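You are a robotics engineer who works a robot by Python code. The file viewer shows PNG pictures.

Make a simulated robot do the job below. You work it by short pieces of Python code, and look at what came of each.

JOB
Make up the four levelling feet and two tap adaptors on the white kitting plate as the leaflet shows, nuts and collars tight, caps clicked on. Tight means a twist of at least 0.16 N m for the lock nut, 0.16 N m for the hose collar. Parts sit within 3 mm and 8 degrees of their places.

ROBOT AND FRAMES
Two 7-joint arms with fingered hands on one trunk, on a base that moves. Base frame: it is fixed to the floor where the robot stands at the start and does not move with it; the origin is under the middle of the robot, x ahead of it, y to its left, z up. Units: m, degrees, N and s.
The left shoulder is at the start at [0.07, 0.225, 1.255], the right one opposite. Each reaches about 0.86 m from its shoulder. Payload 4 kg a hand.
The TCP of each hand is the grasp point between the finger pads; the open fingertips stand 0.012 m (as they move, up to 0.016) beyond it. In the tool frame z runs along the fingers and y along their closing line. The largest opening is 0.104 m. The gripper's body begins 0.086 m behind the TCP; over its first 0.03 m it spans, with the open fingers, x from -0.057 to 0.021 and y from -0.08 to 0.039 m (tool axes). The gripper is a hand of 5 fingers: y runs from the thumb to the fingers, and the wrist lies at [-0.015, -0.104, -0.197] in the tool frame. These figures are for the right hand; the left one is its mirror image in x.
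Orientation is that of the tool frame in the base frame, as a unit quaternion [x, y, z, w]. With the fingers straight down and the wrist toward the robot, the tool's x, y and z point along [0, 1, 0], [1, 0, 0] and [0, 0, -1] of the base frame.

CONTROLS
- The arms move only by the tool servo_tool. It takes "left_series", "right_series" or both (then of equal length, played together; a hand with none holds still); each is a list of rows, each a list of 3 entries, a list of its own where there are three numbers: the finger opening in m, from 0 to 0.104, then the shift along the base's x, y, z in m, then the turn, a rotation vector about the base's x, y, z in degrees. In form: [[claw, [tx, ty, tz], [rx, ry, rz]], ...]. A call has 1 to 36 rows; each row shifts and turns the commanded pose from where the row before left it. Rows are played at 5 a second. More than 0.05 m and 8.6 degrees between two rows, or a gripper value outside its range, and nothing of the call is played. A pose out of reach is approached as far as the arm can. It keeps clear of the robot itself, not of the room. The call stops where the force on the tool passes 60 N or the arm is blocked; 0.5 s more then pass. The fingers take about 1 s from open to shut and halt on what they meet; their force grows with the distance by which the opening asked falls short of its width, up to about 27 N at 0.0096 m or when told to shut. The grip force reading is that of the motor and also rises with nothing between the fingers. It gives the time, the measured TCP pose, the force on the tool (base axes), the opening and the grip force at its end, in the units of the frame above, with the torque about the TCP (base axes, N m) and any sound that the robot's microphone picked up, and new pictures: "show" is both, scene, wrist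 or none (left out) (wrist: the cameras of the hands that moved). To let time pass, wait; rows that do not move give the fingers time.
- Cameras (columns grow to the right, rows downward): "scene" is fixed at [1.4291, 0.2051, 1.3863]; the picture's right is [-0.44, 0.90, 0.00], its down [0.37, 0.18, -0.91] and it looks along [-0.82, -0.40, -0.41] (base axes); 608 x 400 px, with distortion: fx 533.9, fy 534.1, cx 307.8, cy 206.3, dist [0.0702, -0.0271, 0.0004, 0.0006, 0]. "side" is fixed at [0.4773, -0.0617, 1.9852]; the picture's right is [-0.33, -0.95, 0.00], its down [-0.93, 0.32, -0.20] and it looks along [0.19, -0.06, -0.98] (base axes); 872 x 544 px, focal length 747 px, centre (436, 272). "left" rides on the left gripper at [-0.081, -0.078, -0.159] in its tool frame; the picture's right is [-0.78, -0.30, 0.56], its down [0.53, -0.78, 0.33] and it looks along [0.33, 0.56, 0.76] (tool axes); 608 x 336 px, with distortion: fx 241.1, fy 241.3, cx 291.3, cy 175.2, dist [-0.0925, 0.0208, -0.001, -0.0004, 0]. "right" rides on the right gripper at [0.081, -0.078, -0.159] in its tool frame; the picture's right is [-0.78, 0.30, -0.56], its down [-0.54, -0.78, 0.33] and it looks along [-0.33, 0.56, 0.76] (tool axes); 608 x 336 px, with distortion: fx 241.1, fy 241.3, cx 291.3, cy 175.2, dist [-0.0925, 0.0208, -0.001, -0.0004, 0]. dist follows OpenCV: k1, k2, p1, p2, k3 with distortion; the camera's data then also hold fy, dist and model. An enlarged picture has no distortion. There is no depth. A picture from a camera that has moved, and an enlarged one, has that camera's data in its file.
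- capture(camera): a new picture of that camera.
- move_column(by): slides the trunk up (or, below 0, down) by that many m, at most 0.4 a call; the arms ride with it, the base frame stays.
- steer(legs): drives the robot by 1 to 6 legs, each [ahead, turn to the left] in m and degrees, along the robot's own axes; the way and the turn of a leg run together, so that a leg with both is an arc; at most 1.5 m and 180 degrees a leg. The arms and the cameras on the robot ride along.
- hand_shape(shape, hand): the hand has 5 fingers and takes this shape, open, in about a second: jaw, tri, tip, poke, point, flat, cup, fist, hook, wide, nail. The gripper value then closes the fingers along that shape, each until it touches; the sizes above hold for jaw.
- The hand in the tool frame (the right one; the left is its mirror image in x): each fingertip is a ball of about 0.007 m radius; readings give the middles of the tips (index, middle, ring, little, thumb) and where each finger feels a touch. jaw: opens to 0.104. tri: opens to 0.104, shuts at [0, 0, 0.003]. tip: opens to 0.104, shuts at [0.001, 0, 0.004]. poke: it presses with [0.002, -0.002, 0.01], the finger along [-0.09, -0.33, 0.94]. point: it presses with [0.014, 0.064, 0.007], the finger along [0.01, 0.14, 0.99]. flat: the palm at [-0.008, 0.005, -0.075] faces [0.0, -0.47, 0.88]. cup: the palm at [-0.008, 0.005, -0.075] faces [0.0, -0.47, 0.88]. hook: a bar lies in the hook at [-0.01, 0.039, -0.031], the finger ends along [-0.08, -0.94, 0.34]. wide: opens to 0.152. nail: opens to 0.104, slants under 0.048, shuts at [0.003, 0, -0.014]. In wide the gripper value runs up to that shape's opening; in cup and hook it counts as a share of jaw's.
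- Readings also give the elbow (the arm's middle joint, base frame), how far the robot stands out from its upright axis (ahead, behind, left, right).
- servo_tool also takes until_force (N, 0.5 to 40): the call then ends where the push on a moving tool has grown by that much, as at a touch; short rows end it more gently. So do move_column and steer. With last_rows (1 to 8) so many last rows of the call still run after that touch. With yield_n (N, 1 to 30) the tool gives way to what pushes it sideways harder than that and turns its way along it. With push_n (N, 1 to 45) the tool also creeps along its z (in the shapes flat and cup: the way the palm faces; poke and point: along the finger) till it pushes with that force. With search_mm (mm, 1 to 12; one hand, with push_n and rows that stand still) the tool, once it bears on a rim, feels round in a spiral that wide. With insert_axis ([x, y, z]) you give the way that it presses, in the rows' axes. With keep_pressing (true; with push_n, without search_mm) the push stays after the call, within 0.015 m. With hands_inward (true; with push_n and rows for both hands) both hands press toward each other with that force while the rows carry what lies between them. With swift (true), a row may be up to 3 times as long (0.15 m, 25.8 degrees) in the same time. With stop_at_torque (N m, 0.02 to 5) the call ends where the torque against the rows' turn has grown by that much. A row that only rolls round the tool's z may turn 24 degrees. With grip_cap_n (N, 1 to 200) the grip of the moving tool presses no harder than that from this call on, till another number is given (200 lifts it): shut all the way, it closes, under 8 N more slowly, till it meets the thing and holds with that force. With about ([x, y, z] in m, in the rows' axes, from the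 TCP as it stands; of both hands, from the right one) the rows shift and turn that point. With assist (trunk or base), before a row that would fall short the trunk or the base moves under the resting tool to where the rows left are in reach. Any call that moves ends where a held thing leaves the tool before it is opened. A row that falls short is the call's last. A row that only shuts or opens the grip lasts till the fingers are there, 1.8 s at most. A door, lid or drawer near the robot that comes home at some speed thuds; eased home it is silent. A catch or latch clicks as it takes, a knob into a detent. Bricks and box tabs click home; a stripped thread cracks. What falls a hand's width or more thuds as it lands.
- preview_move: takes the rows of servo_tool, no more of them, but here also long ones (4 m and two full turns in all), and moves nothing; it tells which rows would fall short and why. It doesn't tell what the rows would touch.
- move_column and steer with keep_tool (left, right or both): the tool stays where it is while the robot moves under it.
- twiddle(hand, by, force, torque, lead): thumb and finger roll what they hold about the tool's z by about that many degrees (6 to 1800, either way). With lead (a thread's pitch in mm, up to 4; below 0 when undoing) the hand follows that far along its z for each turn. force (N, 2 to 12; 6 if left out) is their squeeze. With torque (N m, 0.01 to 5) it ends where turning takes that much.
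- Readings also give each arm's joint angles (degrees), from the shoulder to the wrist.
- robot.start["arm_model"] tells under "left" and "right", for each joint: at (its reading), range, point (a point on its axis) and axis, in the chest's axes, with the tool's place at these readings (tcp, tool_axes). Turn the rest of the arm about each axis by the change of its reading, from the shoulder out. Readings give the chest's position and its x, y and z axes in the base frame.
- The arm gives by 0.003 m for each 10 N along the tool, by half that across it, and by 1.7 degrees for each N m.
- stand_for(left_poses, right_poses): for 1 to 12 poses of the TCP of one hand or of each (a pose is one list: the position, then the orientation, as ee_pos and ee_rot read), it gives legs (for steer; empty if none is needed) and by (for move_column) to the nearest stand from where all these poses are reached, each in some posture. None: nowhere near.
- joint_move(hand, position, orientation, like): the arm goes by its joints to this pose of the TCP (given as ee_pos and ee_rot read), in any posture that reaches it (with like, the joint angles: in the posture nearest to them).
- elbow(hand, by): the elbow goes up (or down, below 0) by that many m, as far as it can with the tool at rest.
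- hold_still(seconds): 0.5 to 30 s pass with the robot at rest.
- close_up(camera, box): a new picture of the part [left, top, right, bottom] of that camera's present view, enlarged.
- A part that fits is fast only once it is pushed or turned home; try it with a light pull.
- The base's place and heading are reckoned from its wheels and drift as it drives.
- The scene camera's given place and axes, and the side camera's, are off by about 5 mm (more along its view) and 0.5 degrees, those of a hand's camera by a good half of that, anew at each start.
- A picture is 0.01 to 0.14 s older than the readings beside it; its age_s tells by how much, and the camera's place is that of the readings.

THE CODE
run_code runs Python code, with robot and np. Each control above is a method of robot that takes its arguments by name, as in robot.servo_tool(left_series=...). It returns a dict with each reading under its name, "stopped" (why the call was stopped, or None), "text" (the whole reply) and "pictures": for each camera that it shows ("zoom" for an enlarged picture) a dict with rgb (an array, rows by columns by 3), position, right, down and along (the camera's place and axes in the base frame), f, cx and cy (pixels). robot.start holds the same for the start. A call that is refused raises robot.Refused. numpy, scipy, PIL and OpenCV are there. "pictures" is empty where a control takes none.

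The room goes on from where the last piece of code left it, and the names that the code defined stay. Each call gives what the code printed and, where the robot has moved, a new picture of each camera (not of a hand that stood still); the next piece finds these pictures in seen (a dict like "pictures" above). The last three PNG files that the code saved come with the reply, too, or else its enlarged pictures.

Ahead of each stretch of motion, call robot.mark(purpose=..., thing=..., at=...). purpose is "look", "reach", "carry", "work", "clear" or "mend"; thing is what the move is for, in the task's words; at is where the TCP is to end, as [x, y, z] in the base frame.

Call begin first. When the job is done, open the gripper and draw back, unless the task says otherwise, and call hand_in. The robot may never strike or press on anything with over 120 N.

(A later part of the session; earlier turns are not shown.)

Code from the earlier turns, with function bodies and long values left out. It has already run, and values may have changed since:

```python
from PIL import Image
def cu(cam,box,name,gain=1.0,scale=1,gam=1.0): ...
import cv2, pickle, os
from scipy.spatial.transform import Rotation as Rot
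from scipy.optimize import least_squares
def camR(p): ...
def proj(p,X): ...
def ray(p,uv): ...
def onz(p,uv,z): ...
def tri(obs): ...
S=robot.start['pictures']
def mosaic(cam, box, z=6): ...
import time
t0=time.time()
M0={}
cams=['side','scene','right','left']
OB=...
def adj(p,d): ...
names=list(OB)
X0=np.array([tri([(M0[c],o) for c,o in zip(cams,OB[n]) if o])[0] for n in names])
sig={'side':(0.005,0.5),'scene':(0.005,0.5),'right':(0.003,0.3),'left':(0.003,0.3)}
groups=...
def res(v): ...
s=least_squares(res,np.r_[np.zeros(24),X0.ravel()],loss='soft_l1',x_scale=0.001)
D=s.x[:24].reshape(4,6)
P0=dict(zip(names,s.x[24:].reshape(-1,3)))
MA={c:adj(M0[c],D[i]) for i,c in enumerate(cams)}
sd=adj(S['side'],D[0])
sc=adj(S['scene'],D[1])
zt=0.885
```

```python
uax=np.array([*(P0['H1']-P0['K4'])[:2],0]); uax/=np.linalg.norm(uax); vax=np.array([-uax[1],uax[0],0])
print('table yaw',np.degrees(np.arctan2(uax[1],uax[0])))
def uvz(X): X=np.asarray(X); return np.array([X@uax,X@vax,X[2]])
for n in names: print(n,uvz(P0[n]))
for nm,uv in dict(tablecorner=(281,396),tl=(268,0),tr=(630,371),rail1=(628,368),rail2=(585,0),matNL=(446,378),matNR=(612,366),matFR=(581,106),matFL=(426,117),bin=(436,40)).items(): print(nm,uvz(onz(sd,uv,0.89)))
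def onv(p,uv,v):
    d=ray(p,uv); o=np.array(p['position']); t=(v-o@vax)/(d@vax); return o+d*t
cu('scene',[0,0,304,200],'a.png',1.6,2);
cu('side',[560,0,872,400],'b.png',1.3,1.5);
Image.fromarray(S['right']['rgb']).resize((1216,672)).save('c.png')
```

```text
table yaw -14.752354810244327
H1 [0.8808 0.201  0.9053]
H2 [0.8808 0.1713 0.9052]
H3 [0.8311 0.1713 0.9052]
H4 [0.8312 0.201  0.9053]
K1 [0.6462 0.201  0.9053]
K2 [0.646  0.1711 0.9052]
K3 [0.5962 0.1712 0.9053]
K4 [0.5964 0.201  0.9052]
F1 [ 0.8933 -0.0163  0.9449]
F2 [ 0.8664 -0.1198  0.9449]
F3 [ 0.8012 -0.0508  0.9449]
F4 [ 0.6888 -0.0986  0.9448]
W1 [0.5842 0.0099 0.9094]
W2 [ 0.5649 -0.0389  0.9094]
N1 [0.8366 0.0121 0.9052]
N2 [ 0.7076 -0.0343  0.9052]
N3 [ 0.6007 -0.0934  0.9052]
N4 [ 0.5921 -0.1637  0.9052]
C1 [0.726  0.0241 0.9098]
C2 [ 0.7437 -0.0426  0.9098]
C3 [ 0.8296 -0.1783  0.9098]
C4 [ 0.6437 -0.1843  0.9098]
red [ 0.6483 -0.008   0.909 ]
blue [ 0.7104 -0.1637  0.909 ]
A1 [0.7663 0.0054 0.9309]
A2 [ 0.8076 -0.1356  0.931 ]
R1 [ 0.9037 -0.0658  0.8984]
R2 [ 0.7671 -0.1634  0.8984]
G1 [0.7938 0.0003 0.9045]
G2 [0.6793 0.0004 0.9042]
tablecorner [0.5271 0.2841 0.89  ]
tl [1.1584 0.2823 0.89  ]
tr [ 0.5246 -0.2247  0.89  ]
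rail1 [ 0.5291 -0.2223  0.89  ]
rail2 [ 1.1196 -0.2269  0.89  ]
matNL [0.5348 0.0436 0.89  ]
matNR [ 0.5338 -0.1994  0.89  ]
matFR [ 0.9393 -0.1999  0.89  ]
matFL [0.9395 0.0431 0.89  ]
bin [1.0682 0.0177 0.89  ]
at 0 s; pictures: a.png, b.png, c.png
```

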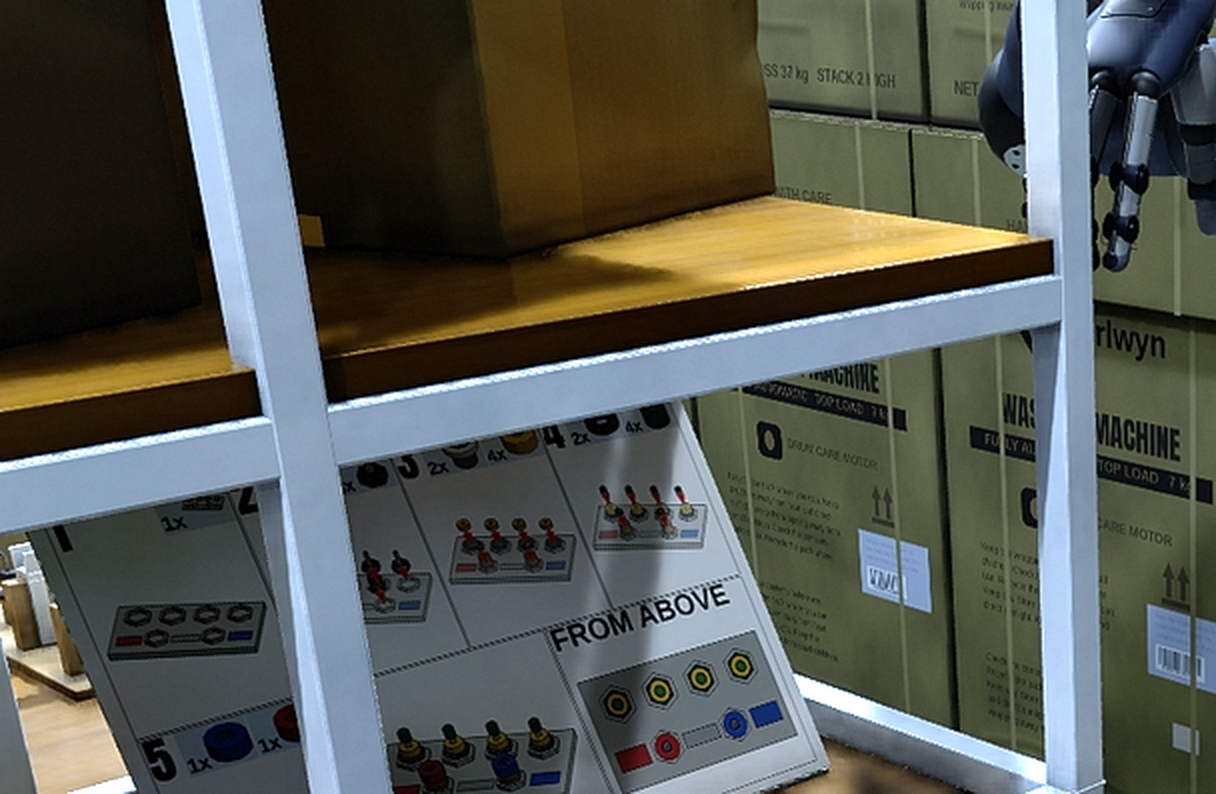

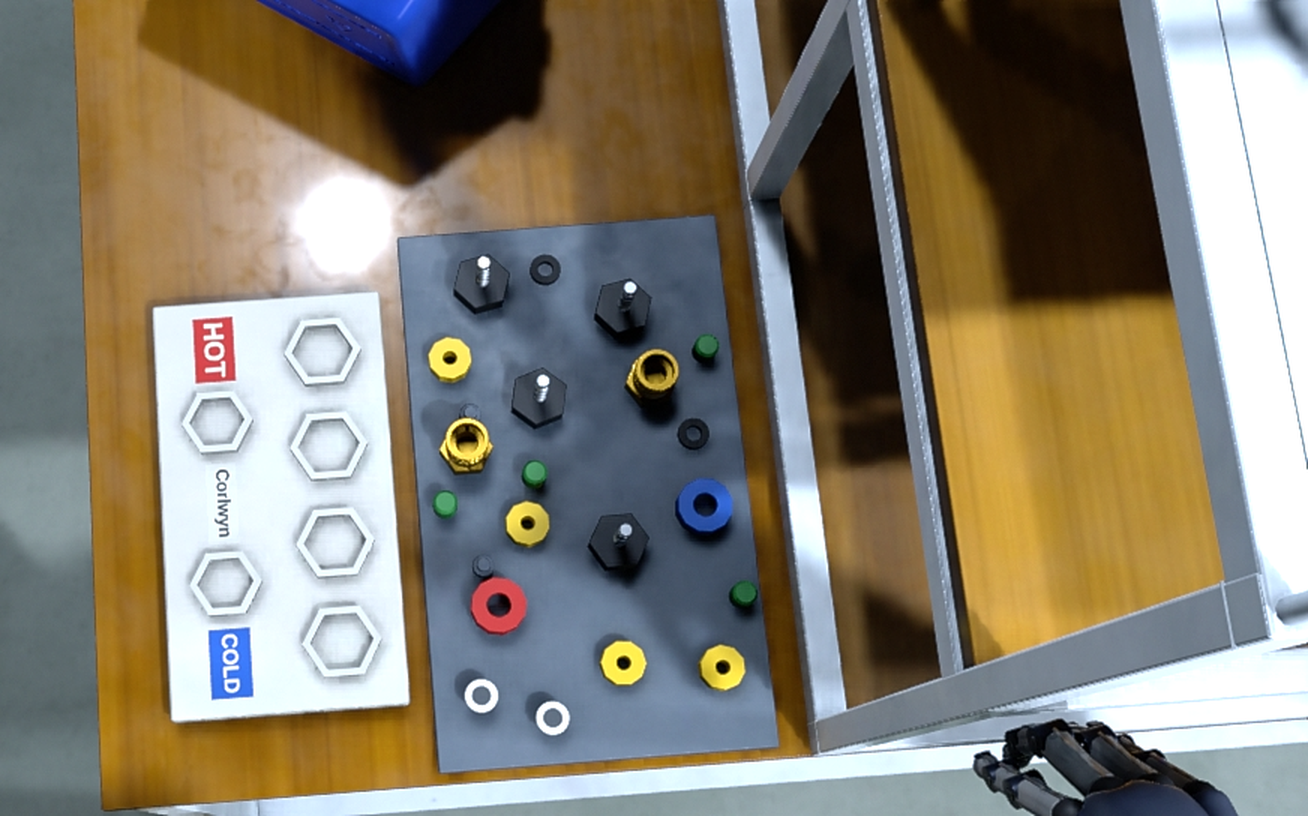

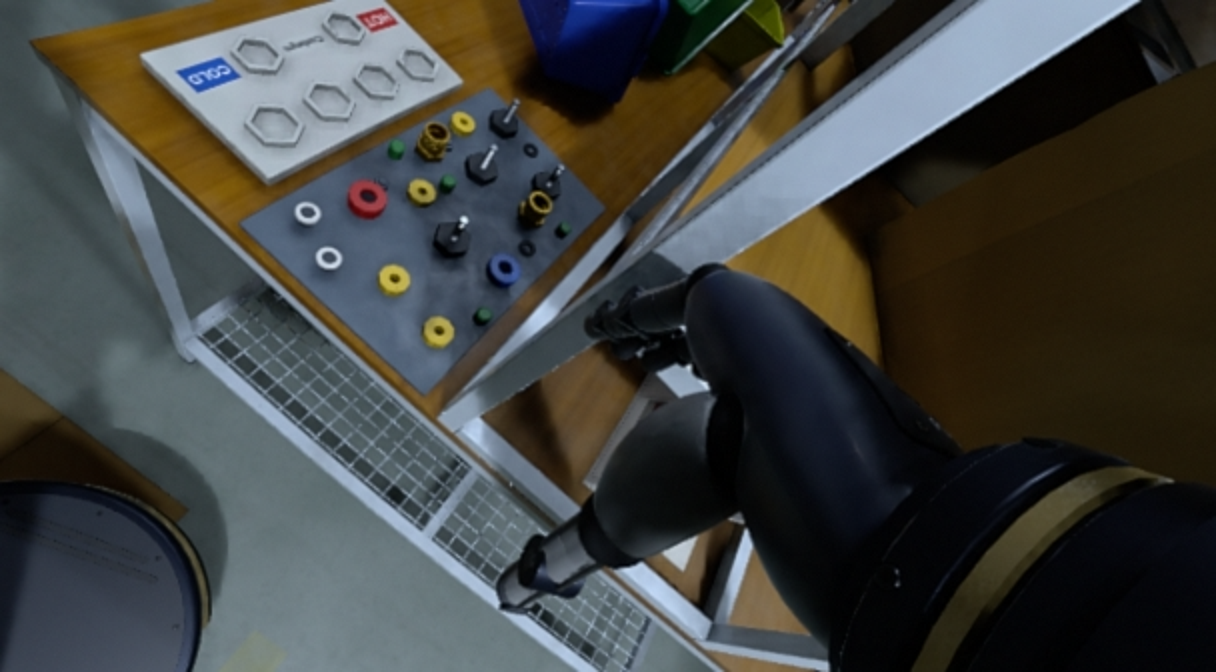

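```python
from scipy.ndimage import map_coordinates, gaussian_filter
print('cartons',onz(sc,(600,345),0),onz(sc,(520,318),0))
for nm,uv in dict(beamlow=(264.5,80),beamtop=(264,69),board=(263,59),railtop=(265,200)).items(): print(nm,uvz(onv(sc,uv,-0.222)))
def circ(c,r,z,n=48,a0=0,a1=360):
    a=np.radians(np.linspace(a0,a1,n,endpoint=(a1-a0)<360))
    return np.c_[c[0]+r*np.cos(a),c[1]+r*np.sin(a),np.full(n,z)],np.c_[-np.sin(a),np.cos(a),np.zeros(n)]
def seg(A,B,n=10,m=0.12):
    A=np.asarray(A,float);B=np.asarray(B,float); t=np.linspace(m,1-m,n)[:,None]; d=(B-A)/np.linalg.norm(B-A)
    return A+(B-A)*t,np.tile(d,(n,1))
def cat(L): return np.vstack([l[0] for l in L]),np.vstack([l[1] for l in L])
def poly(c,af,yaw,z,k,n=8,sides=None):
    # yaw = direction (deg) of one face normal
    R=af/2/np.cos(np.pi/k); a=np.radians(yaw)+np.pi/k+np.arange(-1,k)*2*np.pi/k
    V=np.c_[c[0]+R*np.cos(a),c[1]+R*np.sin(a),np.full(k+1,z)]
    return cat([seg(V[i],V[i+1],n) for i in (range(k) if sides is None else sides)])
def prep(p):
    if '_g' not in p:
        g=np.sqrt(p['rgb'].astype(np.float32)/255+0.01)
        p['_g']=cv2.GaussianBlur(g,(0,0),0.8)
    return p['_g']
def findedges(p,X,T,w,thr=0.006):
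    g=prep(p); uv=proj(p,X); t=proj(p,X+T*1e-4)-uv; t/=np.linalg.norm(t,axis=1,keepdims=True)+1e-12; nr=np.c_[t[:,1],-t[:,0]]
    s=np.arange(-w-1,w+1.01,0.5)
    prof=0
    for o in (-1.5,0,1.5):
        q=uv[:,None,:]+nr[:,None,:]*s[None,:,None]+t[:,None,:]*o
        prof=prof+np.stack([map_coordinates(g[...,c],[q[...,1],q[...,0]],order=1,mode='nearest') for c in range(3)],-1)/3
    d=np.linalg.norm(prof[:,2:]-prof[:,:-2],axis=-1); ss=s[1:-1]
    i=np.argmax(d*np.exp(-0.5*(ss/(w*0.9))**2),1).clip(1,len(ss)-2); k=np.arange(len(i))
    a,b,c=d[k,i-1],d[k,i],d[k,i+1]; off=np.clip(0.5*(a-c)/(a-2*b+c-1e-9),-1,1)*0.5
    H,W=g.shape[:2]
    ok=(b>thr)&(uv[:,0]>w+3)&(uv[:,0]<W-w-3)&(uv[:,1]>w+3)&(uv[:,1]<H-w-3)&(b>=a*0.9)&(b>=c*0.9)
    zc=(X-np.array(p['position']))@np.array(p['along']); ok&=zc>0.02
    return uv+nr*(ss[i]+off)[:,None],nr,ok
def fit(x0,fn,ws=(8,4,2.5),prior=None,xs=None,thr=0.006):
    # fn(x)-> list of (picture,(X,T))
    x=np.array(x0,float)
    for w in ws:
        E=[findedges(p,*c,w,thr) for p,c in fn(x)]
        def r(y):
            o=[(((proj(p,c[0])-e[0])*e[1]).sum(1))[e[2]] for (p,c),e in zip(fn(y),E)]
            if prior is not None: o.append(prior(y))
            return np.concatenate(o)
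        s=least_squares(r,x,loss='cauchy',f_scale=max(0.6,w/5),x_scale=xs if xs is not None else 'jac',max_nfev=40); x=s.x
    return x,np.median(np.abs(s.fun)),np.mean(np.abs(s.fun)<1)
def overlay(items,name,pad=25,size=420,gain=1.5,cols=4,gam=0.8):
    tiles=[]
    for p,c in items:
        uv=proj(p,c[0]); lo=uv.min(0)-pad; hi=uv.max(0)+pad; ctr=(lo+hi)/2; sz=(hi-lo).max(); k=size/sz
        M=np.array([[k,0,size/2-k*ctr[0]],[0,k,size/2-k*ctr[1]]])
        im=cv2.warpAffine((255*np.clip(p['rgb']/255.*gain,0,1)**gam).astype(np.uint8),M,(size,size),flags=cv2.INTER_CUBIC)
        for q in uv@M[:,:2].T+M[:,2]: cv2.circle(im,(int(q[0]*16),int(q[1]*16)),18,(255,0,255),-1,cv2.LINE_AA,4)
        tiles.append(im)
    cols=min(cols,len(tiles))
    while len(tiles)%cols: tiles.append(np.zeros_like(tiles[0]))
    Image.fromarray(np.vstack([np.hstack(tiles[i:i+cols]) for i in range(0,len(tiles),cols)])).save(name)
# rough sizes
side=MA['side']; scn=MA['scene']
def dd(a,b,z,p=side): return np.linalg.norm(onz(p,a,z)-onz(p,b,z))*1000
print('socket corner',tri([(side,(451,470)),(scn,(1064,739)),(MA['right'],(985,204)),(MA['left'],(330,360))]))
print('socket bottom',tri([(scn,(1062,769)),(MA['left'],(332,371))]))
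print('foot corner',tri([(side,(1211,511)),(scn,(686,459)),(MA['right'],(1243,554))]))
for nm,a,b,z in [('sock in AC',(476,469),(651,458),.9133),('sock out AC',(451,470),(676,455),.9133),('asock in AC',(172,676),(336,665),.9133),('foot AC',(1349,1028),(1524,1012),.909),('stud',(1439,988),(1474,988),.945),('nut AC',(1384,1378),(1515,1378),.9052),('nut hole',(1427,1378),(1472,1378),.9052),('cap',(890,908),(961,908),.908),('filter',(983,1476),(1080,1476),.9094),('washer',(1174,219),(1264,219),.8984),('collar',(1002,1209),(1164,1209),.909),('ad out',(927,722),(1052,722),.931),('ad in',(938,722),(1041,722),.931),('ad AC',(911,752),(1064,741),.907)]: print(nm,dd(a,b,z))
print('mat',tri([(side,(908,1702)),(scn,(1484,249)),(MA['right'],(467,759)),(MA['left'],(932,982))]))
```

```text
cartons [-0.6774  0.4717  0.    ] [-0.7232  0.1708  0.    ]
beamlow [ 0.5601 -0.222   1.1787]
beamtop [ 0.5605 -0.222   1.2004]
board [ 0.5624 -0.222   1.2199]
railtop [ 0.5699 -0.222   0.9182]
socket corner (array([ 0.8528, -0.0857,  0.912 ]), [np.float64(0.00039400901879526186), np.float64(0.00013590621096588008), np.float64(0.0004310839694111843), np.float64(0.0007003048359372927)])
socket bottom (array([ 0.8552, -0.0849,  0.905 ]), [np.float64(0.00018204053143377514), np.float64(0.00018204053143378672)])
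foot corner (array([ 0.7788, -0.2495,  0.9106]), [np.float64(0.013150425539763104), np.float64(0.007000723911608219), np.float64(0.006940598573728362)])
sock in AC 43.91686761989393
sock out AC 56.479561197743244
asock in AC 40.75095593719303
foot AC 43.24182563440273
stud 8.315612872779592
nut AC 31.769914298011216
nut hole 10.913329338733861
cap 17.530717228824642
filter 23.33604623708156
washer 23.11906541551686
collar 39.439517217318645
ad out 30.454913884533536
ad in 25.09484904063156
ad AC 38.204388934280765
mat (array([ 0.5273, -0.0943,  0.892 ]), [np.float64(0.0003303158182618948), np.float64(0.00012503085534536847), np.float64(0.0004992431677019716), np.float64(0.0005096862122635982)])
at 0 s; pictures: none, as the robot has not moved
```

```python
YAW=np.degrees(np.arctan2(uax[1],uax[0]))
def ctr(pts,z): return onz(side,np.array(pts,float),z).mean(0)[:2]
def ang(a,b,z): d=onz(side,b,z)-onz(side,a,z); return np.degrees(np.arctan2(d[1],d[0]))
zs=0.913
SK={'S1':ctr([(451,470),(676,455)],zs),'S2':ctr([(469,748),(696,733)],zs),'S3':ctr([(486,1032),(717,1017)],zs),'S4':ctr([(504,1323),(737,1307)],zs),'SH':ctr([(150,677),(360,663)],zs),'SC':ctr([(173,1152),(387,1137)],zs)}
par={}
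def addp(k,v): par[k]=np.atleast_1d(np.array(v,float))
for k,v in SK.items(): addp(k,v)
for n in names:
    if n[0] not in 'HK': addp(n,P0[n][:2])
for n in ['H1','H2','H3','H4','K1','K2','K3','K4']: addp(n,P0[n][:2])
yawc={'F1':((949,288),(1114,233),6),'F2':((1363,360),(1531,307),6),'F3':((1119,626),(1281,562),6),'F4':((1349,1028),(1524,1012),6),'A1':((911,752),(1064,741),6),'A2':((1456,563),(1609,536),6),
'N1':((929,423),(947,543),10),'N2':((1163,905),(1172,1030),10),'N3':((1384,1378),(1515,1378),10),'N4':((1734,1327),(1748,1456),10),'red':((1069,1130),(1095,1289),12),'blue':((1668,838),(1712,991),12)}
for n,(a,b,k) in yawc.items(): addp('y'+n,(ang(a,b,.907)+180/k)%(360/k))
for k,v in dict(ys=YAW,zp=.9053,zs=.913,zm=.8935,sin=.038,sout=.049,ain=.0353,aout=.046,zF=.9449,rF=.0041,zFb=.909,aF=.0365,zN=.9052,aN=.030,rN=.0054,zC=.9098,rC=.0066,zW=.9094,rW=.0116,rWi=.007,zR=.8984,rR=.0114,rRi=.0058,zK=.909,aK=.0385,rK=.009,zA=.931,rAo=.0152,rAi=.0125,zAb=.907,aA=.033).items(): addp(k,v)
for i,c in enumerate(cams): addp('cam'+c,D[i])
def pack(d,keys): return np.concatenate([d[k] for k in keys])
def unpack(x,d,keys):
    o=dict(d); i=0
    for k in keys: n=len(d[k]); o[k]=x[i:i+n]; i+=n
    return o
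def curves(q,n):
    g=lambda k:q[k][0]
    if n in('S1','S2','S3','S4'): return cat([poly(q[n],g('sin'),g('ys'),g('zs'),6),poly(q[n],g('sout'),g('ys'),g('zs'),6)])
    if n in('SH','SC'): return cat([poly(q[n],g('ain'),g('ys'),g('zs'),6),poly(q[n],g('aout'),g('ys'),g('zs'),6)])
    if n in 'HK': V=[np.r_[q[n+str(i)],g('zp')] for i in (1,2,3,4,1)]; return cat([seg(V[i],V[i+1],14) for i in range(4)])
    if n[0]=='F': return cat([circ(q[n],g('rF'),g('zF'),24),poly(q[n],g('aF'),g('y'+n),g('zFb'),6)])
    if n[0]=='N': return cat([circ(q[n],g('rN'),g('zN'),24),poly(q[n],g('aN'),g('y'+n),g('zN'),10,4)])
    if n[0]=='C': return circ(q[n],g('rC'),g('zC'),24)
    if n[0]=='W': return cat([circ(q[n],g('rW'),g('zW'),30),circ(q[n],g('rWi'),g('zW'),24)])
    if n[0]=='R': return cat([circ(q[n],g('rR'),g('zR'),30),circ(q[n],g('rRi'),g('zR'),24)])
    if n in('red','blue'): return cat([circ(q[n],g('rK'),g('zK'),24),poly(q[n],g('aK'),g('y'+n),g('zK'),12,4)])
    if n[0]=='A': return cat([circ(q[n],g('rAo'),g('zA'),30),circ(q[n],g('rAi'),g('zA'),30),poly(q[n],g('aA'),g('y'+n),g('zAb'),6,5)])
objs=['H','K','S1','S2','S3','S4','SH','SC','F1','F2','F3','F4','N1','N2','N3','N4','C1','C2','C3','C4','W1','W2','R1','R2','red','blue','A1','A2']
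for c in cams: prep(M0[c])
keys=[k for k in par if k not in('G1','G2','zm')]
def fn(x):
    q=unpack(x,par,keys); cv=cat([curves(q,n) for n in objs])
    return [(adj(M0[c],q['cam'+c]),cv) for c in cams]
x00=pack(par,keys)
def prior(x):
    q=unpack(x,par,keys)
    return np.concatenate([np.r_[q['cam'+c][:3]/sig[c][0],q['cam'+c][3:]/np.radians(sig[c][1])]*0.3 for c in cams]+[(x-x00)*3e-2])
xs=np.concatenate([np.full(len(par[k]),1.0 if k[0]=='y' else 0.001) for k in keys])
t0=time.time()
x,med,fr=fit(x00,fn,ws=(6,3),prior=prior,xs=xs); print(med,fr,time.time()-t0)
Q=unpack(x,par,keys)
for k in keys: print(k,Q[k],end='; ')
MB={c:adj(M0[c],Q['cam'+c]) for c in cams}
overlay([(MB['side'],curves(Q,n)) for n in objs[2:]],'a.png',size=280,cols=7,pad=12)
overlay([(MB['scene'],curves(Q,n)) for n in objs[2:]],'b.png',size=280,cols=7,pad=12)
```

```text
0.21034974194602846 0.9268155639837056 60.17532014846802
S1 [ 0.8458 -0.1126]; S2 [ 0.776  -0.0942]; S3 [ 0.7062 -0.0759]; S4 [ 0.6363 -0.0575]; SH [ 0.8197 -0.0228]; SC [0.7033 0.0079]; F1 [ 0.8598 -0.2426]; F2 [ 0.8071 -0.3359]; F3 [ 0.7618 -0.2526]; F4 [ 0.6409 -0.2701]; W1 [ 0.5676 -0.1385]; W2 [ 0.5363 -0.1807]; N1 [ 0.8121 -0.2006]; N2 [ 0.6753 -0.2125]; N3 [ 0.557  -0.2424]; N4 [ 0.5308 -0.3082]; C1 [ 0.7088 -0.1608]; C2 [ 0.7089 -0.23  ]; C3 [ 0.7575 -0.3835]; C4 [ 0.5751 -0.3421]; red [ 0.6249 -0.1721]; blue [ 0.6451 -0.3384]; A1 [ 0.7427 -0.189 ]; A2 [ 0.7467 -0.3362]; R1 [ 0.857  -0.2931]; R2 [ 0.7004 -0.3528]; H1 [ 0.9031 -0.0292]; H2 [ 0.8955 -0.0581]; H3 [ 0.8472 -0.0454]; H4 [ 0.8549 -0.0165]; K1 [0.6762 0.0306]; K2 [0.6685 0.0017]; K3 [0.6202 0.0144]; K4 [0.6279 0.0433]; yF1 [-2.861]; yF2 [56.2913]; yF3 [3.5015]; yF4 [45.6372]; yA1 [44.5594]; yA2 [46.3939]; yN1 [7.1236]; yN2 [2.2968]; yN3 [16.226]; yN4 [3.8682]; yred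 [5.1687]; yblue [8.0907]; ys [-14.6732]; zp [0.9054]; zs [0.9129]; sin [0.0394]; sout [0.0491]; ain [0.0353]; aout [0.0451]; zF [0.9452]; rF [0.004]; zFb [0.9093]; aF [0.0378]; zN [0.9051]; aN [0.0306]; rN [0.0053]; zC [0.9101]; rC [0.0068]; zW [0.9092]; rW [0.0116]; rWi [0.0069]; zR [0.8981]; rR [0.0115]; rRi [0.0058]; zK [0.9091]; aK [0.0387]; rK [0.0089]; zA [0.9305]; rAo [0.0151]; rAi [0.0122]; zAb [0.9063]; aA [0.0333]; camside [ 0.0007  0.0005  0.0018  0.0019  0.0033 -0.0017]; camscene [-0.0016 -0.0001 -0.0039 -0.0005  0.0067  0.    ]; camright [-0.0025  0.0004  0.0063  0.0038 -0.0015  0.0017]; camleft [ 0.0031 -0.0005 -0.003   0.0006 -0.0012  0.0006];
at 0 s; pictures: a.png, b.png
```

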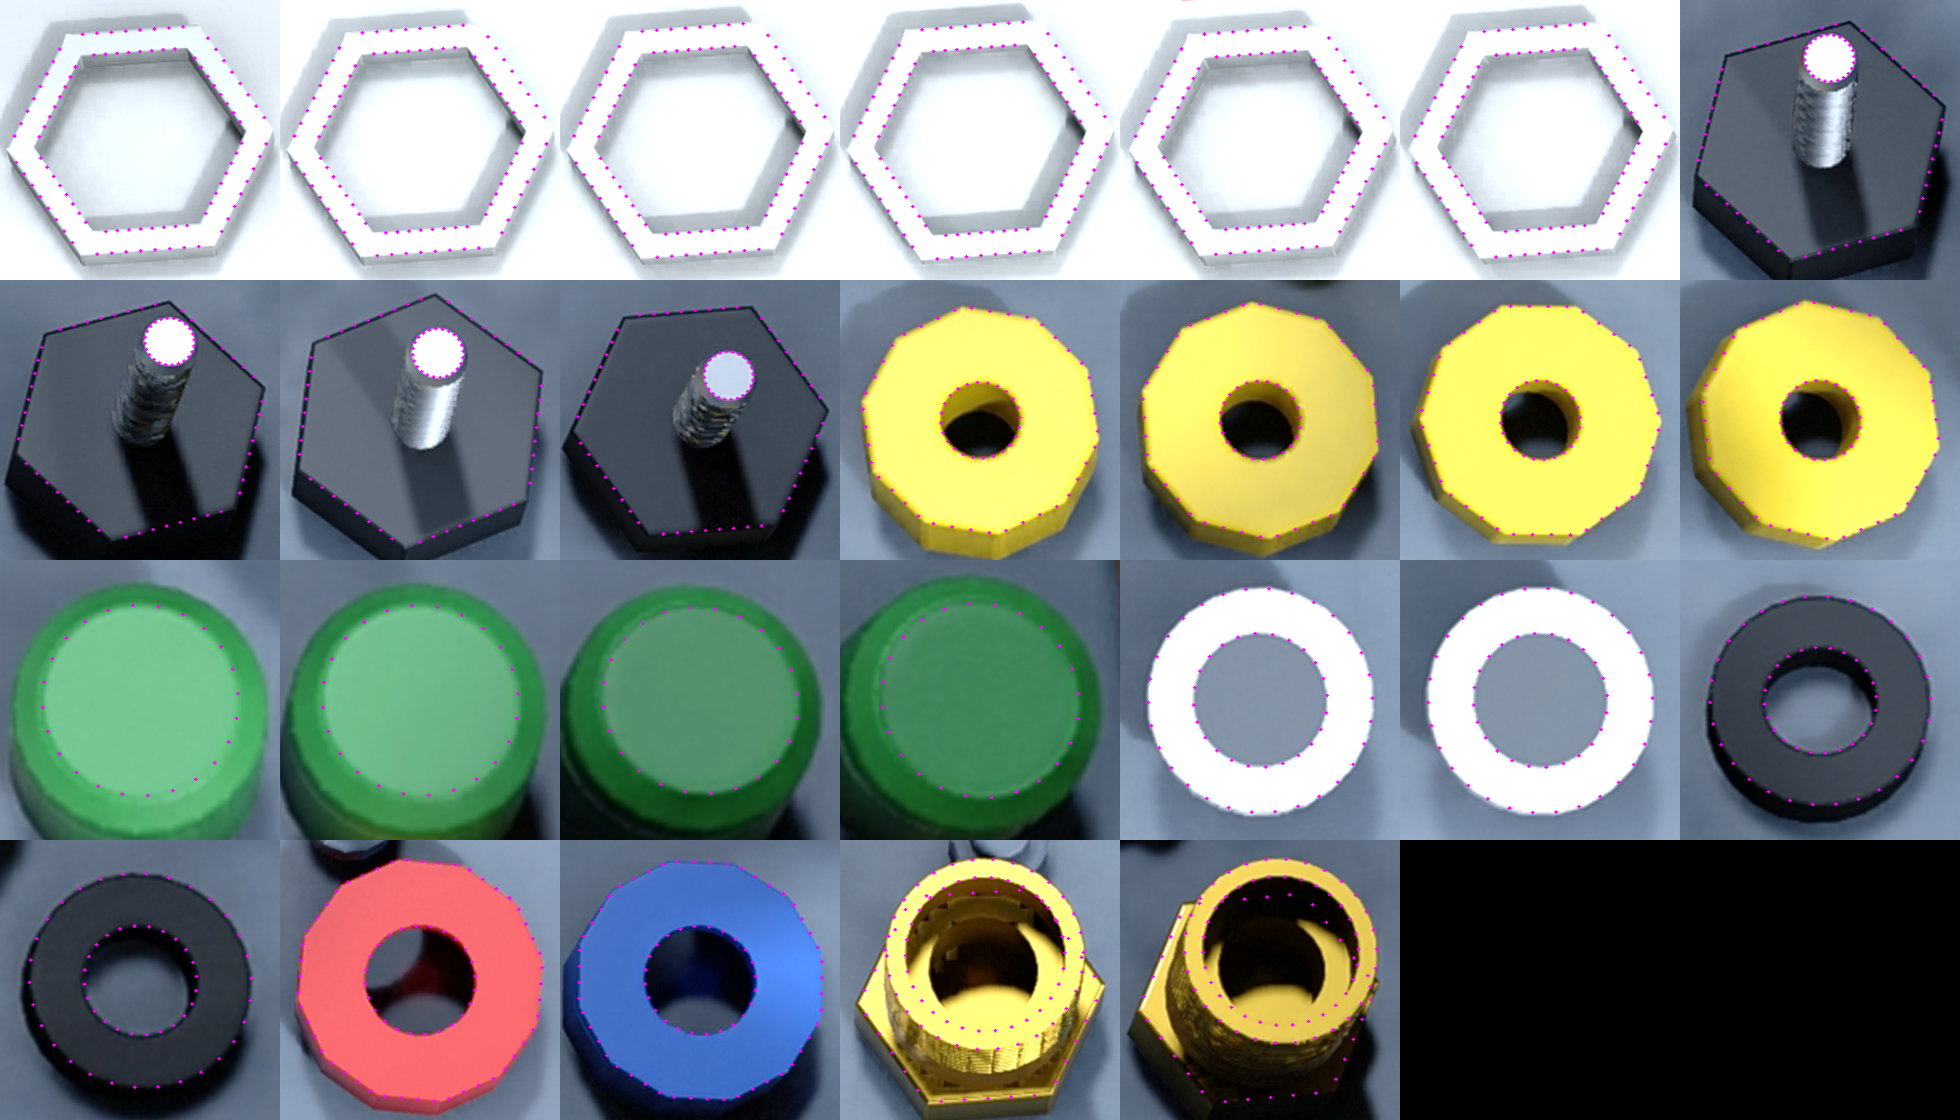

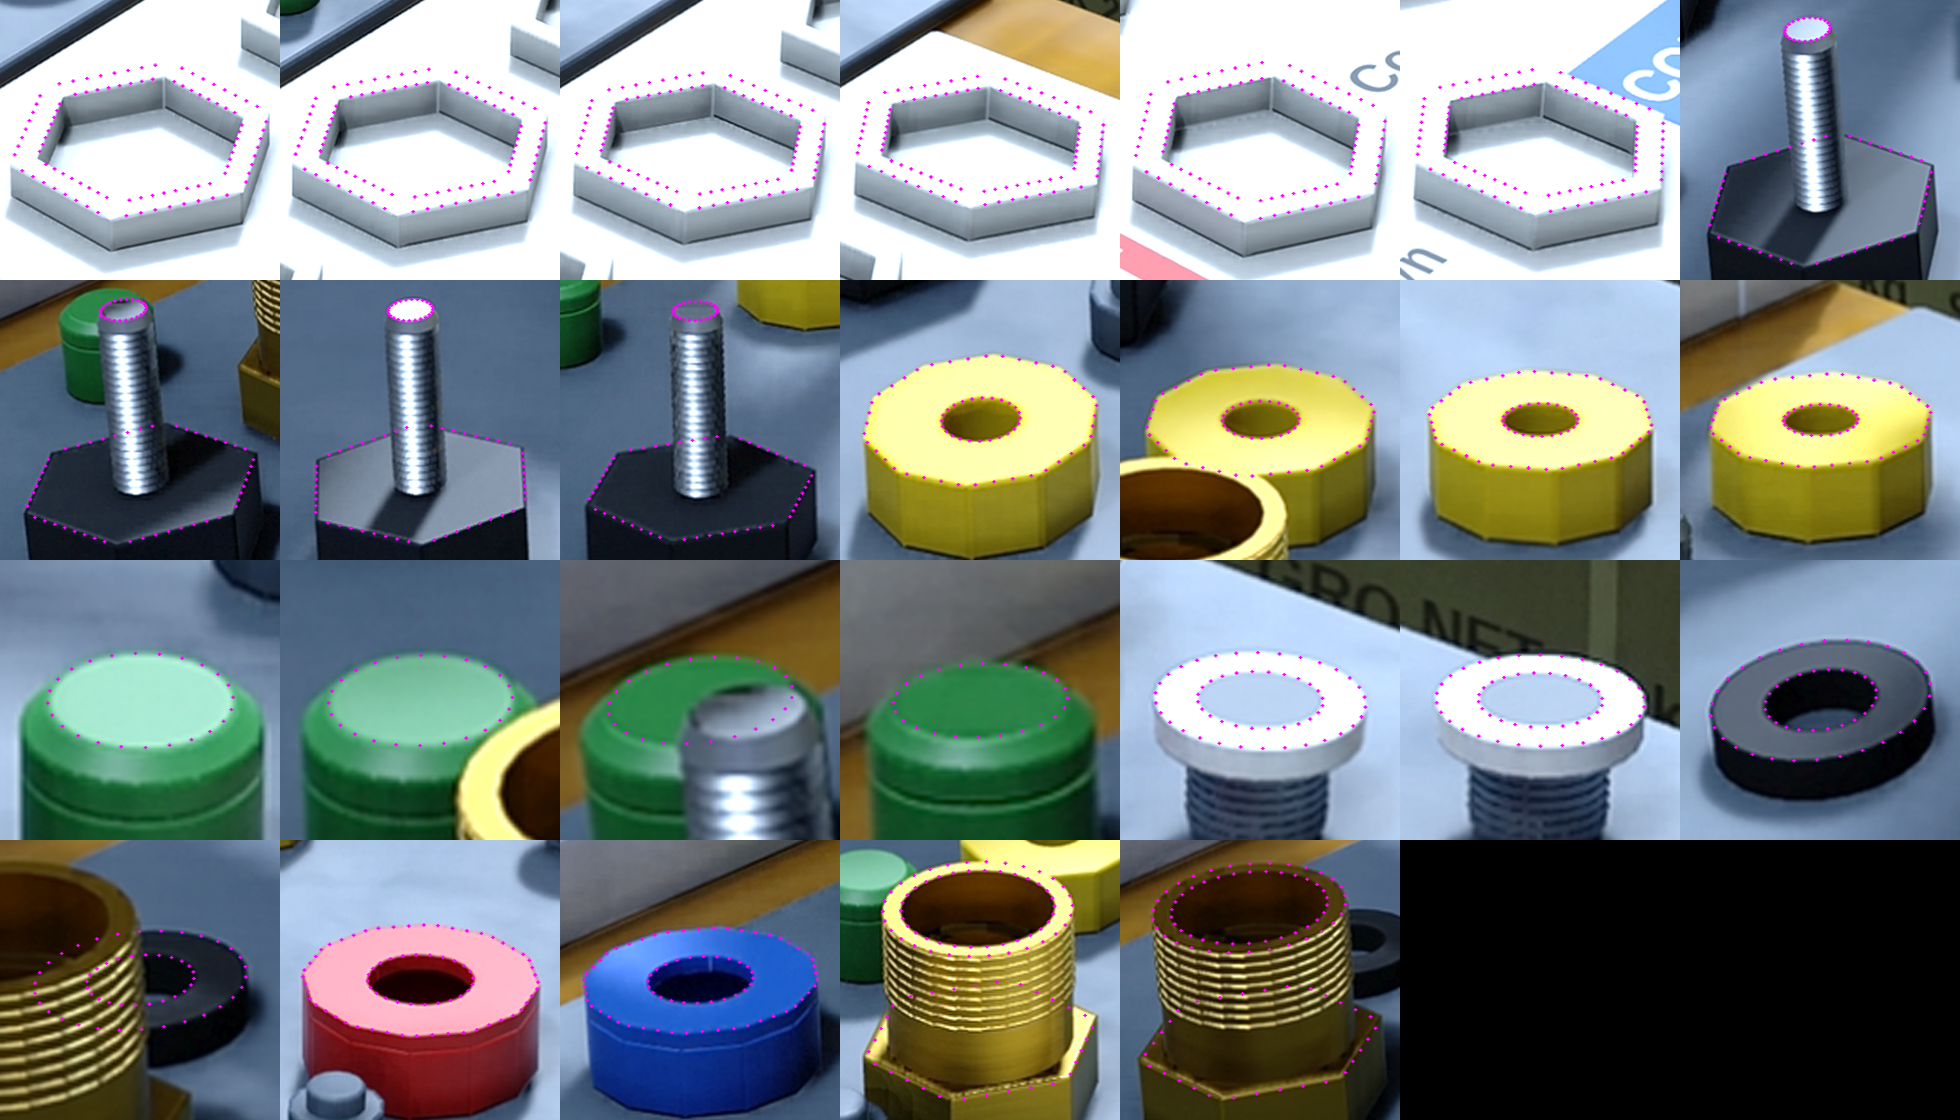

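```python
pickle.dump((Q,D),open('Q.pkl','wb'))
AM=robot.start['arm_model']['left']
CH0=np.array(robot.start['chest position']); CA0=np.array(robot.start['chest axes']).T
def fk(qd):
    R=np.eye(3); t=np.zeros(3); pts=[]
    for i in range(7):
        a=R@np.array(AM['axis'][i]); p=R@np.array(AM['point'][i])+t; pts.append(p)
        Ri=Rot.from_rotvec(a*np.radians(qd[i]-AM['at'][i])).as_matrix()
        R=Ri@R; t=Ri@(t-p)+p
    return CA0@(R@np.array(AM['tcp'])+t)+CH0, CA0@R@np.array(AM['tool_axes']).T, np.array(pts)@CA0.T+CH0
print(fk(AM['at']))
def Rdown(psi):
    a=np.radians(psi); return np.array([[-np.sin(a),np.cos(a),0],[np.cos(a),np.sin(a),0],[0,0,-1]]).T
rg=np.array(AM['range'])
def ik(p,R,q0=None):
    q0=np.array(AM['at'] if q0 is None else q0,float)
    def r(q):
        pp,RR,_=fk(q); return np.r_[(pp-p)*1000,Rot.from_matrix(RR@R.T).as_rotvec()*300,((q-rg.mean(1))/(rg[:,1]-rg[:,0])*2)**3*0.5]
    s=least_squares(r,q0,bounds=(rg[:,0],rg[:,1])); return s.x,np.linalg.norm(s.fun[:6])
for (bx,by,h) in [(0.13,-0.07,-40),(0.15,-0.07,-45),(0.12,-0.03,-45)]:
    print('base',bx,by,h,uvz([bx,by,0]))
    Rb=Rot.from_euler('z',h,degrees=True).as_matrix()
    for n,z,psi in [('R1',.9,-60),('F1',.93,-60),('C3',.9,-60),('C4',.9,-60),('W1',.91,-60),('S4',.96,-60),('SC',.96,-60),('SC',.96,-30),('SC',.96,-90),('S1',.96,-60)]:
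        p=Rb.T@(np.r_[Q[n],z]-[bx,by,0]); q,e=ik(p,Rb.T@Rdown(psi)); pts=fk(q)[2]@Rb.T+[bx,by,0]
        print(n,psi,np.round(q),round(e,2),'elbow',uvz(pts[3]).round(2),'wrist',uvz(pts[5]).round(2))
print(robot.stand_for(left_poses=[list(np.r_[Q[n],0.92])+list(Rot.from_matrix(Rdown(-60)).as_quat()) for n in ['R1','F1','C3','C4','W1','S4','SC','S1']]))
```

```text
(array([0.4321, 0.0995, 1.1319]), array([[-0.0018,  1.    ,  0.0042],
       [ 0.9999,  0.0019, -0.0178],
       [-0.0178,  0.0041, -0.9999]]), array([[0.0711, 0.154 , 1.2541],
       [0.0711, 0.224 , 1.2541],
       [0.1442, 0.2895, 1.2673],
       [0.3272, 0.4274, 1.3024],
       [0.3402, 0.3277, 1.3141],
       [0.3268, 0.1179, 1.3284],
       [0.3601, 0.1171, 1.2847]]))
base 0.13 -0.07 -40 [ 0.1435 -0.0346  0.    ]
R1 -60 [ 56.  37. -53.  61.  64. -52.  -6.] 0.0 elbow [0.59 0.21 1.11] wrist [0.84 0.02 1.1 ]
F1 -60 [ 56.  47. -54.  70.  69. -54.  -5.] 0.0 elbow [0.58 0.26 1.13] wrist [0.83 0.07 1.13]
C3 -60 [ 58.  30. -63.  72.  50. -54.  18.] 0.0 elbow [0.6  0.17 1.11] wrist [ 0.77 -0.09  1.1 ]
C4 -60 [ 53.  38. -75. 111.  32. -68.  54.] 0.0 elbow [0.58 0.21 1.1 ] wrist [ 0.58 -0.1   1.1 ]
W1 -60 [ 22.  74. -53. 138.  29. -56.  51.] 0.0 elbow [0.48 0.4  1.16] wrist [0.52 0.1  1.11]
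S4 -60 [ 24. 100. -52. 134.  52. -31.  39.] 0.0 elbow [0.44 0.44 1.3 ] wrist [0.57 0.19 1.16]
SC -60 [ 35. 105. -64. 120.  88. -22.  -2.] 0.0 elbow [0.41 0.44 1.32] wrist [0.62 0.27 1.16]
SC -30 [ 31. 104. -61. 130.  40. -38.  69.] 0.0 elbow [0.42 0.44 1.31] wrist [0.58 0.23 1.16]
SC -90 [ 57.  99. -79. 109. 121. -43. -59.] 0.0 elbow [0.42 0.45 1.27] wrist [0.67 0.29 1.16]
S1 -60 [ 43.  68. -44.  87.  80. -53. -10.] 0.0 elbow [0.53 0.36 1.16] wrist [0.78 0.19 1.16]
base 0.15 -0.07 -45 [ 0.1629 -0.0295  0.    ]
R1 -60 [ 51.  48. -53.  73.  63. -51.   3.] 0.0 elbow [0.62 0.24 1.12] wrist [0.84 0.02 1.1 ]
F1 -60 [ 50.  57. -52.  81.  68. -52.   2.] 0.0 elbow [0.61 0.28 1.14] wrist [0.83 0.07 1.13]
C3 -60 [ 55.  39. -62.  82.  48. -56.  26.] 0.0 elbow [0.63 0.18 1.11] wrist [ 0.77 -0.09  1.1 ]
C4 -60 [ 51.  43. -75. 117.  29. -71.  60.] 0.0 elbow [0.62 0.21 1.1 ] wrist [ 0.58 -0.1   1.1 ]
W1 -60 [ 14.  81. -52. 144.  20. -55.  63.] 0.0 elbow [0.52 0.39 1.19] wrist [0.52 0.1  1.11]
S4 -60 [ 31. 109. -66. 140.  38. -26.  53.] 0.0 elbow [0.46 0.42 1.34] wrist [0.57 0.19 1.16]
SC -60 [ 37. 115. -74. 126.  86. -14.   1.] 0.0 elbow [0.43 0.43 1.35] wrist [0.62 0.27 1.16]
SC -30 [ 39. 113. -75. 135.  31. -34.  79.] 0.0 elbow [0.44 0.43 1.34] wrist [0.58 0.23 1.16]
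SC -90 [ 69. 109. -94. 115. 121. -41. -60.] 0.0 elbow [0.43 0.44 1.28] wrist [0.67 0.29 1.16]
S1 -60 [ 22.  77. -28.  95.  81. -49.  -5.] 0.0 elbow [0.54 0.38 1.19] wrist [0.78 0.19 1.16]
base 0.12 -0.03 -45 [0.1237 0.0015 0.    ]
R1 -60 [ 56.  38. -51.  57.  63. -52.  -6.] 0.0 elbow [0.59 0.21 1.11] wrist [0.84 0.02 1.1 ]
F1 -60 [ 55.  48. -52.  67.  68. -54.  -4.] 0.0 elbow [0.59 0.26 1.13] wrist [0.83 0.07 1.13]
C3 -60 [ 59.  31. -61.  67.  51. -54.  18.] 0.0 elbow [0.6  0.17 1.11] wrist [ 0.77 -0.09  1.1 ]
C4 -60 [ 54.  38. -74. 107.  32. -68.  55.] 0.0 elbow [0.59 0.21 1.1 ] wrist [ 0.58 -0.1   1.1 ]
W1 -60 [ 24.  74. -54. 137.  29. -58.  55.] 0.0 elbow [0.5  0.4  1.16] wrist [0.52 0.1  1.11]
S4 -60 [ 24. 100. -52. 134.  49. -33.  45.] 0.0 elbow [0.46 0.45 1.3 ] wrist [0.57 0.19 1.16]
SC -60 [ 33. 107. -64. 121.  81. -20.   9.] 0.0 elbow [0.43 0.45 1.33] wrist [0.62 0.27 1.16]
SC -30 [ 32. 105. -62. 130.  39. -40.  74.] 0.0 elbow [0.44 0.45 1.32] wrist [0.58 0.23 1.16]
SC -90 [ 60. 101. -82. 109. 120. -41. -55.] 0.0 elbow [0.43 0.46 1.28] wrist [0.67 0.29 1.16]
S1 -60 [ 40.  69. -42.  86.  79. -53.  -7.] 0.0 elbow [0.53 0.37 1.17] wrist [0.78 0.19 1.16]
{'stopped': None, 'text': 'legs: [[0.0, -56.3], [0.2704, 0.0], [0.0, 26.3]]\nby: 0.0', 'legs': [[0.0, -56.3], [0.2704, 0.0], [0.0, 26.3]], 'by': 0.0, 'pictures': {}}
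at 0 s; pictures: scene, side
```

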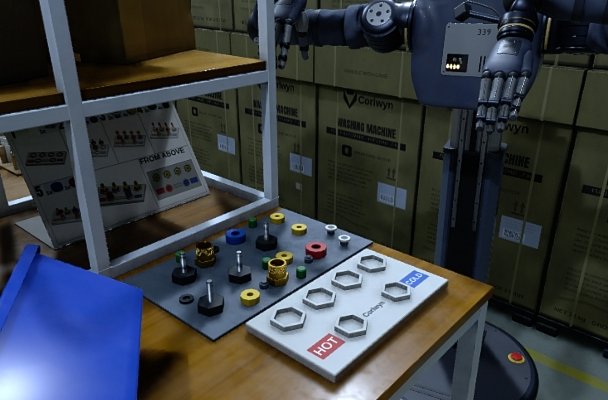

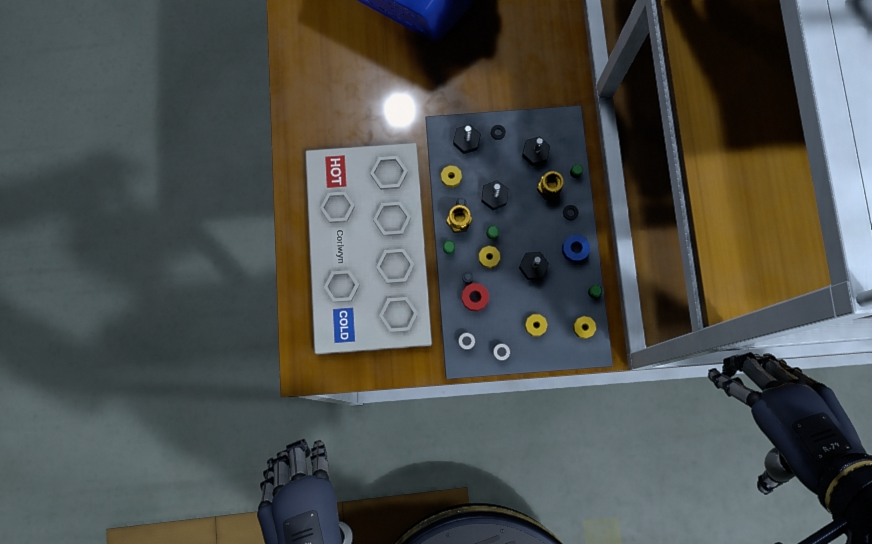

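```python
LAST=robot.start; LOG=[]
def upd(r):
    global LAST
    if 'left_ee_pos' in r: LAST=r
    return r
def pose(r=None):
    r=r or LAST; return np.array(r['left_ee_pos'],float),Rot.from_quat(r['left_ee_rot']).as_matrix()
def yaw_of(R): return np.degrees(np.arctan2(R[1,1],R[0,1]))
def st(r=None):
    r=r or LAST; p,R=pose(r)
    print('t',r['clock'],'pos',p,'yaw %.2f'%yaw_of(R),'z',R[:,2],'F',r['left_ft_force'],'M',r['left_moment'],'w',r['left_grip_width'],'gf',r['left_finger_force'],'stop',r['stopped'])
    extra=[l for l in r['text'].split('\n') if not l.startswith(('left_','right_','clock','trunk','robot x','stands','chest'))]
    if extra: print('   ',extra)
def path_rows(p0,R0,pts,R1,g0,g1,v=0.04,w=8.0,blend=0.03,gfrac=(0,0.7),rfrac=(0,1),ease=True):
    P=[np.array(p0,float)]+[np.array(p,float) for p in pts]; dense=[P[0]]
    for i in range(1,len(P)-1):
        a,b,c=P[i-1],P[i],P[i+1]; la,lc=np.linalg.norm(a-b),np.linalg.norm(c-b)
        s=b+(a-b)/la*min(blend,la*0.5); e=b+(c-b)/lc*min(blend,lc*0.5)
        for t in np.linspace(0,1,12): dense.append((1-t)**2*s+2*t*(1-t)*b+t*t*e)
    dense.append(P[-1]); dense=np.array(dense); L=np.r_[0,np.cumsum(np.linalg.norm(np.diff(dense,axis=0),axis=1))]
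    rv=Rot.from_matrix(R1@R0.T).as_rotvec(degrees=True)
    n=1
    while True:
        k=np.ones(n)
        if ease and n>=3: k[0]=0.55; k[-1]=0.4
        if ease and n>=5: k[-2]=0.8
        t=np.r_[0,np.cumsum(k)]/k.sum(); tr=np.clip((t-rfrac[0])/(rfrac[1]-rfrac[0]),0,1)
        if np.diff(t).max()*L[-1]<=v and np.diff(tr).max()*np.linalg.norm(rv)<=w: break
        n+=1
    X=np.stack([np.interp(t*L[-1],L,dense[:,j]) for j in range(3)],1)
    tg=np.clip((t-gfrac[0])/(gfrac[1]-gfrac[0]),0,1)
    return [[float(g0+(g1-g0)*tg[i+1]),[float(a) for a in X[i+1]-X[i]],[float(a) for a in rv*(tr[i+1]-tr[i])]] for i in range(n)]
GRIP=0.104
def go(pts,psi=None,g=None,R=None,kw={},show=True,**k):
    global GRIP
    p0,R0=pose(); R1=R if R is not None else (Rdown(psi) if psi is not None else R0)
    g=GRIP if g is None else g
    rows=path_rows(p0,R0,pts,R1,GRIP,g,**k); GRIP=g
    r=upd(robot.servo_tool(left_series=rows,**kw))
    if show: print('rows',len(rows),'err mm',(pose()[0]-pts[-1])*1000); st()
    return r
robot.mark(purpose='reach',thing='levelling foot',at=[0.64,-0.08,1.05])
r=upd(robot.hand_shape(shape='tip',hand='left')); print(r['left_fingertips'])
r=go([[0.64,-0.08,1.05]],psi=-40,g=0.036,v=0.045); print(r['text'])
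```

```text
[[-0.0008, 0.0589, 0.0031], [0.0091, -0.0045, -0.0432], [0.0253, -0.0085, -0.0499], [0.0365, -0.0087, -0.0552], [-0.0004, -0.0595, 0.0024]]
rows 8 err mm [ 3.   2.8 -1.9]
t 3.8 pos [ 0.643  -0.0772  1.0481] yaw -40.05 z [ 0.0054  0.0025 -1.    ] F [-1.0, 0.0, 0.9] M [0.0, -0.02, 0.02] w 0.0344 gf 0.0 stop None
    ["left joints allow a turn about the tool's z of: [60.0, -90.0]"]
clock: 3.8
left_ee_pos: [0.643, -0.0772, 1.0481]
left_ee_rot: [0.906, 0.422, 0.003, 0.0]
left_ft_force: [-1.0, 0.0, 0.9]
left_moment: [0.0, -0.02, 0.02]
left_grip_width: 0.0344
left_finger_force: 0.0
left_shape: tip
left_fingertips: [[0.0001, 0.0252, 0.0036], [0.0096, -0.0045, -0.0474], [0.0252, -0.0073, -0.0545], [0.0351, -0.0082, -0.0617], [-0.0006, -0.0257, 0.0032]]
left_joint angles: [86.2, 13.7, -86.6, 72.9, 72.3, -55.4, 23.3]
left_elbow: [0.3974, 0.2838, 1.2342]
right_ee_pos: [0.364, -0.3557, 1.202]
right_ee_rot: [0.716, 0.698, 0.002, -0.017]
right_ft_force: [-0.6, -0.1, 0.2]
right_moment: [-0.03, 0.04, -0.01]
right_grip_width: 0.1037
right_finger_force: 0.0
right_shape: jaw
right_fingertips: [[0.0065, 0.0582, 0.003], [-0.0112, 0.0592, 0.0028], [-0.0283, 0.0596, -0.0002], [-0.0429, 0.0571, -0.0191], [0.0, -0.0588, 0.0031]]
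right_joint angles: [22.6, 87.1, 16.3, 137.3, -90.1, 94.6, -132.0]
right_elbow: [0.0921, -0.553, 1.2522]
left joints allow a turn about the tool's z of: [60.0, -90.0]
trunk travel left (down, up): [-0.75, 0.19]
robot x, y, heading: [-0.0, 0.0011, 0.1]
stands out: [0.7, 0.27, 0.325, 0.653]
chest position: [-0.0021, -0.0271, 1.2588]
chest axes: [[1.0, 0.0, 0.0], [0.0, 0.9998, 0.0216], [0.0, -0.0216, 0.9998]]
at 4 s; pictures: scene, left, side
```

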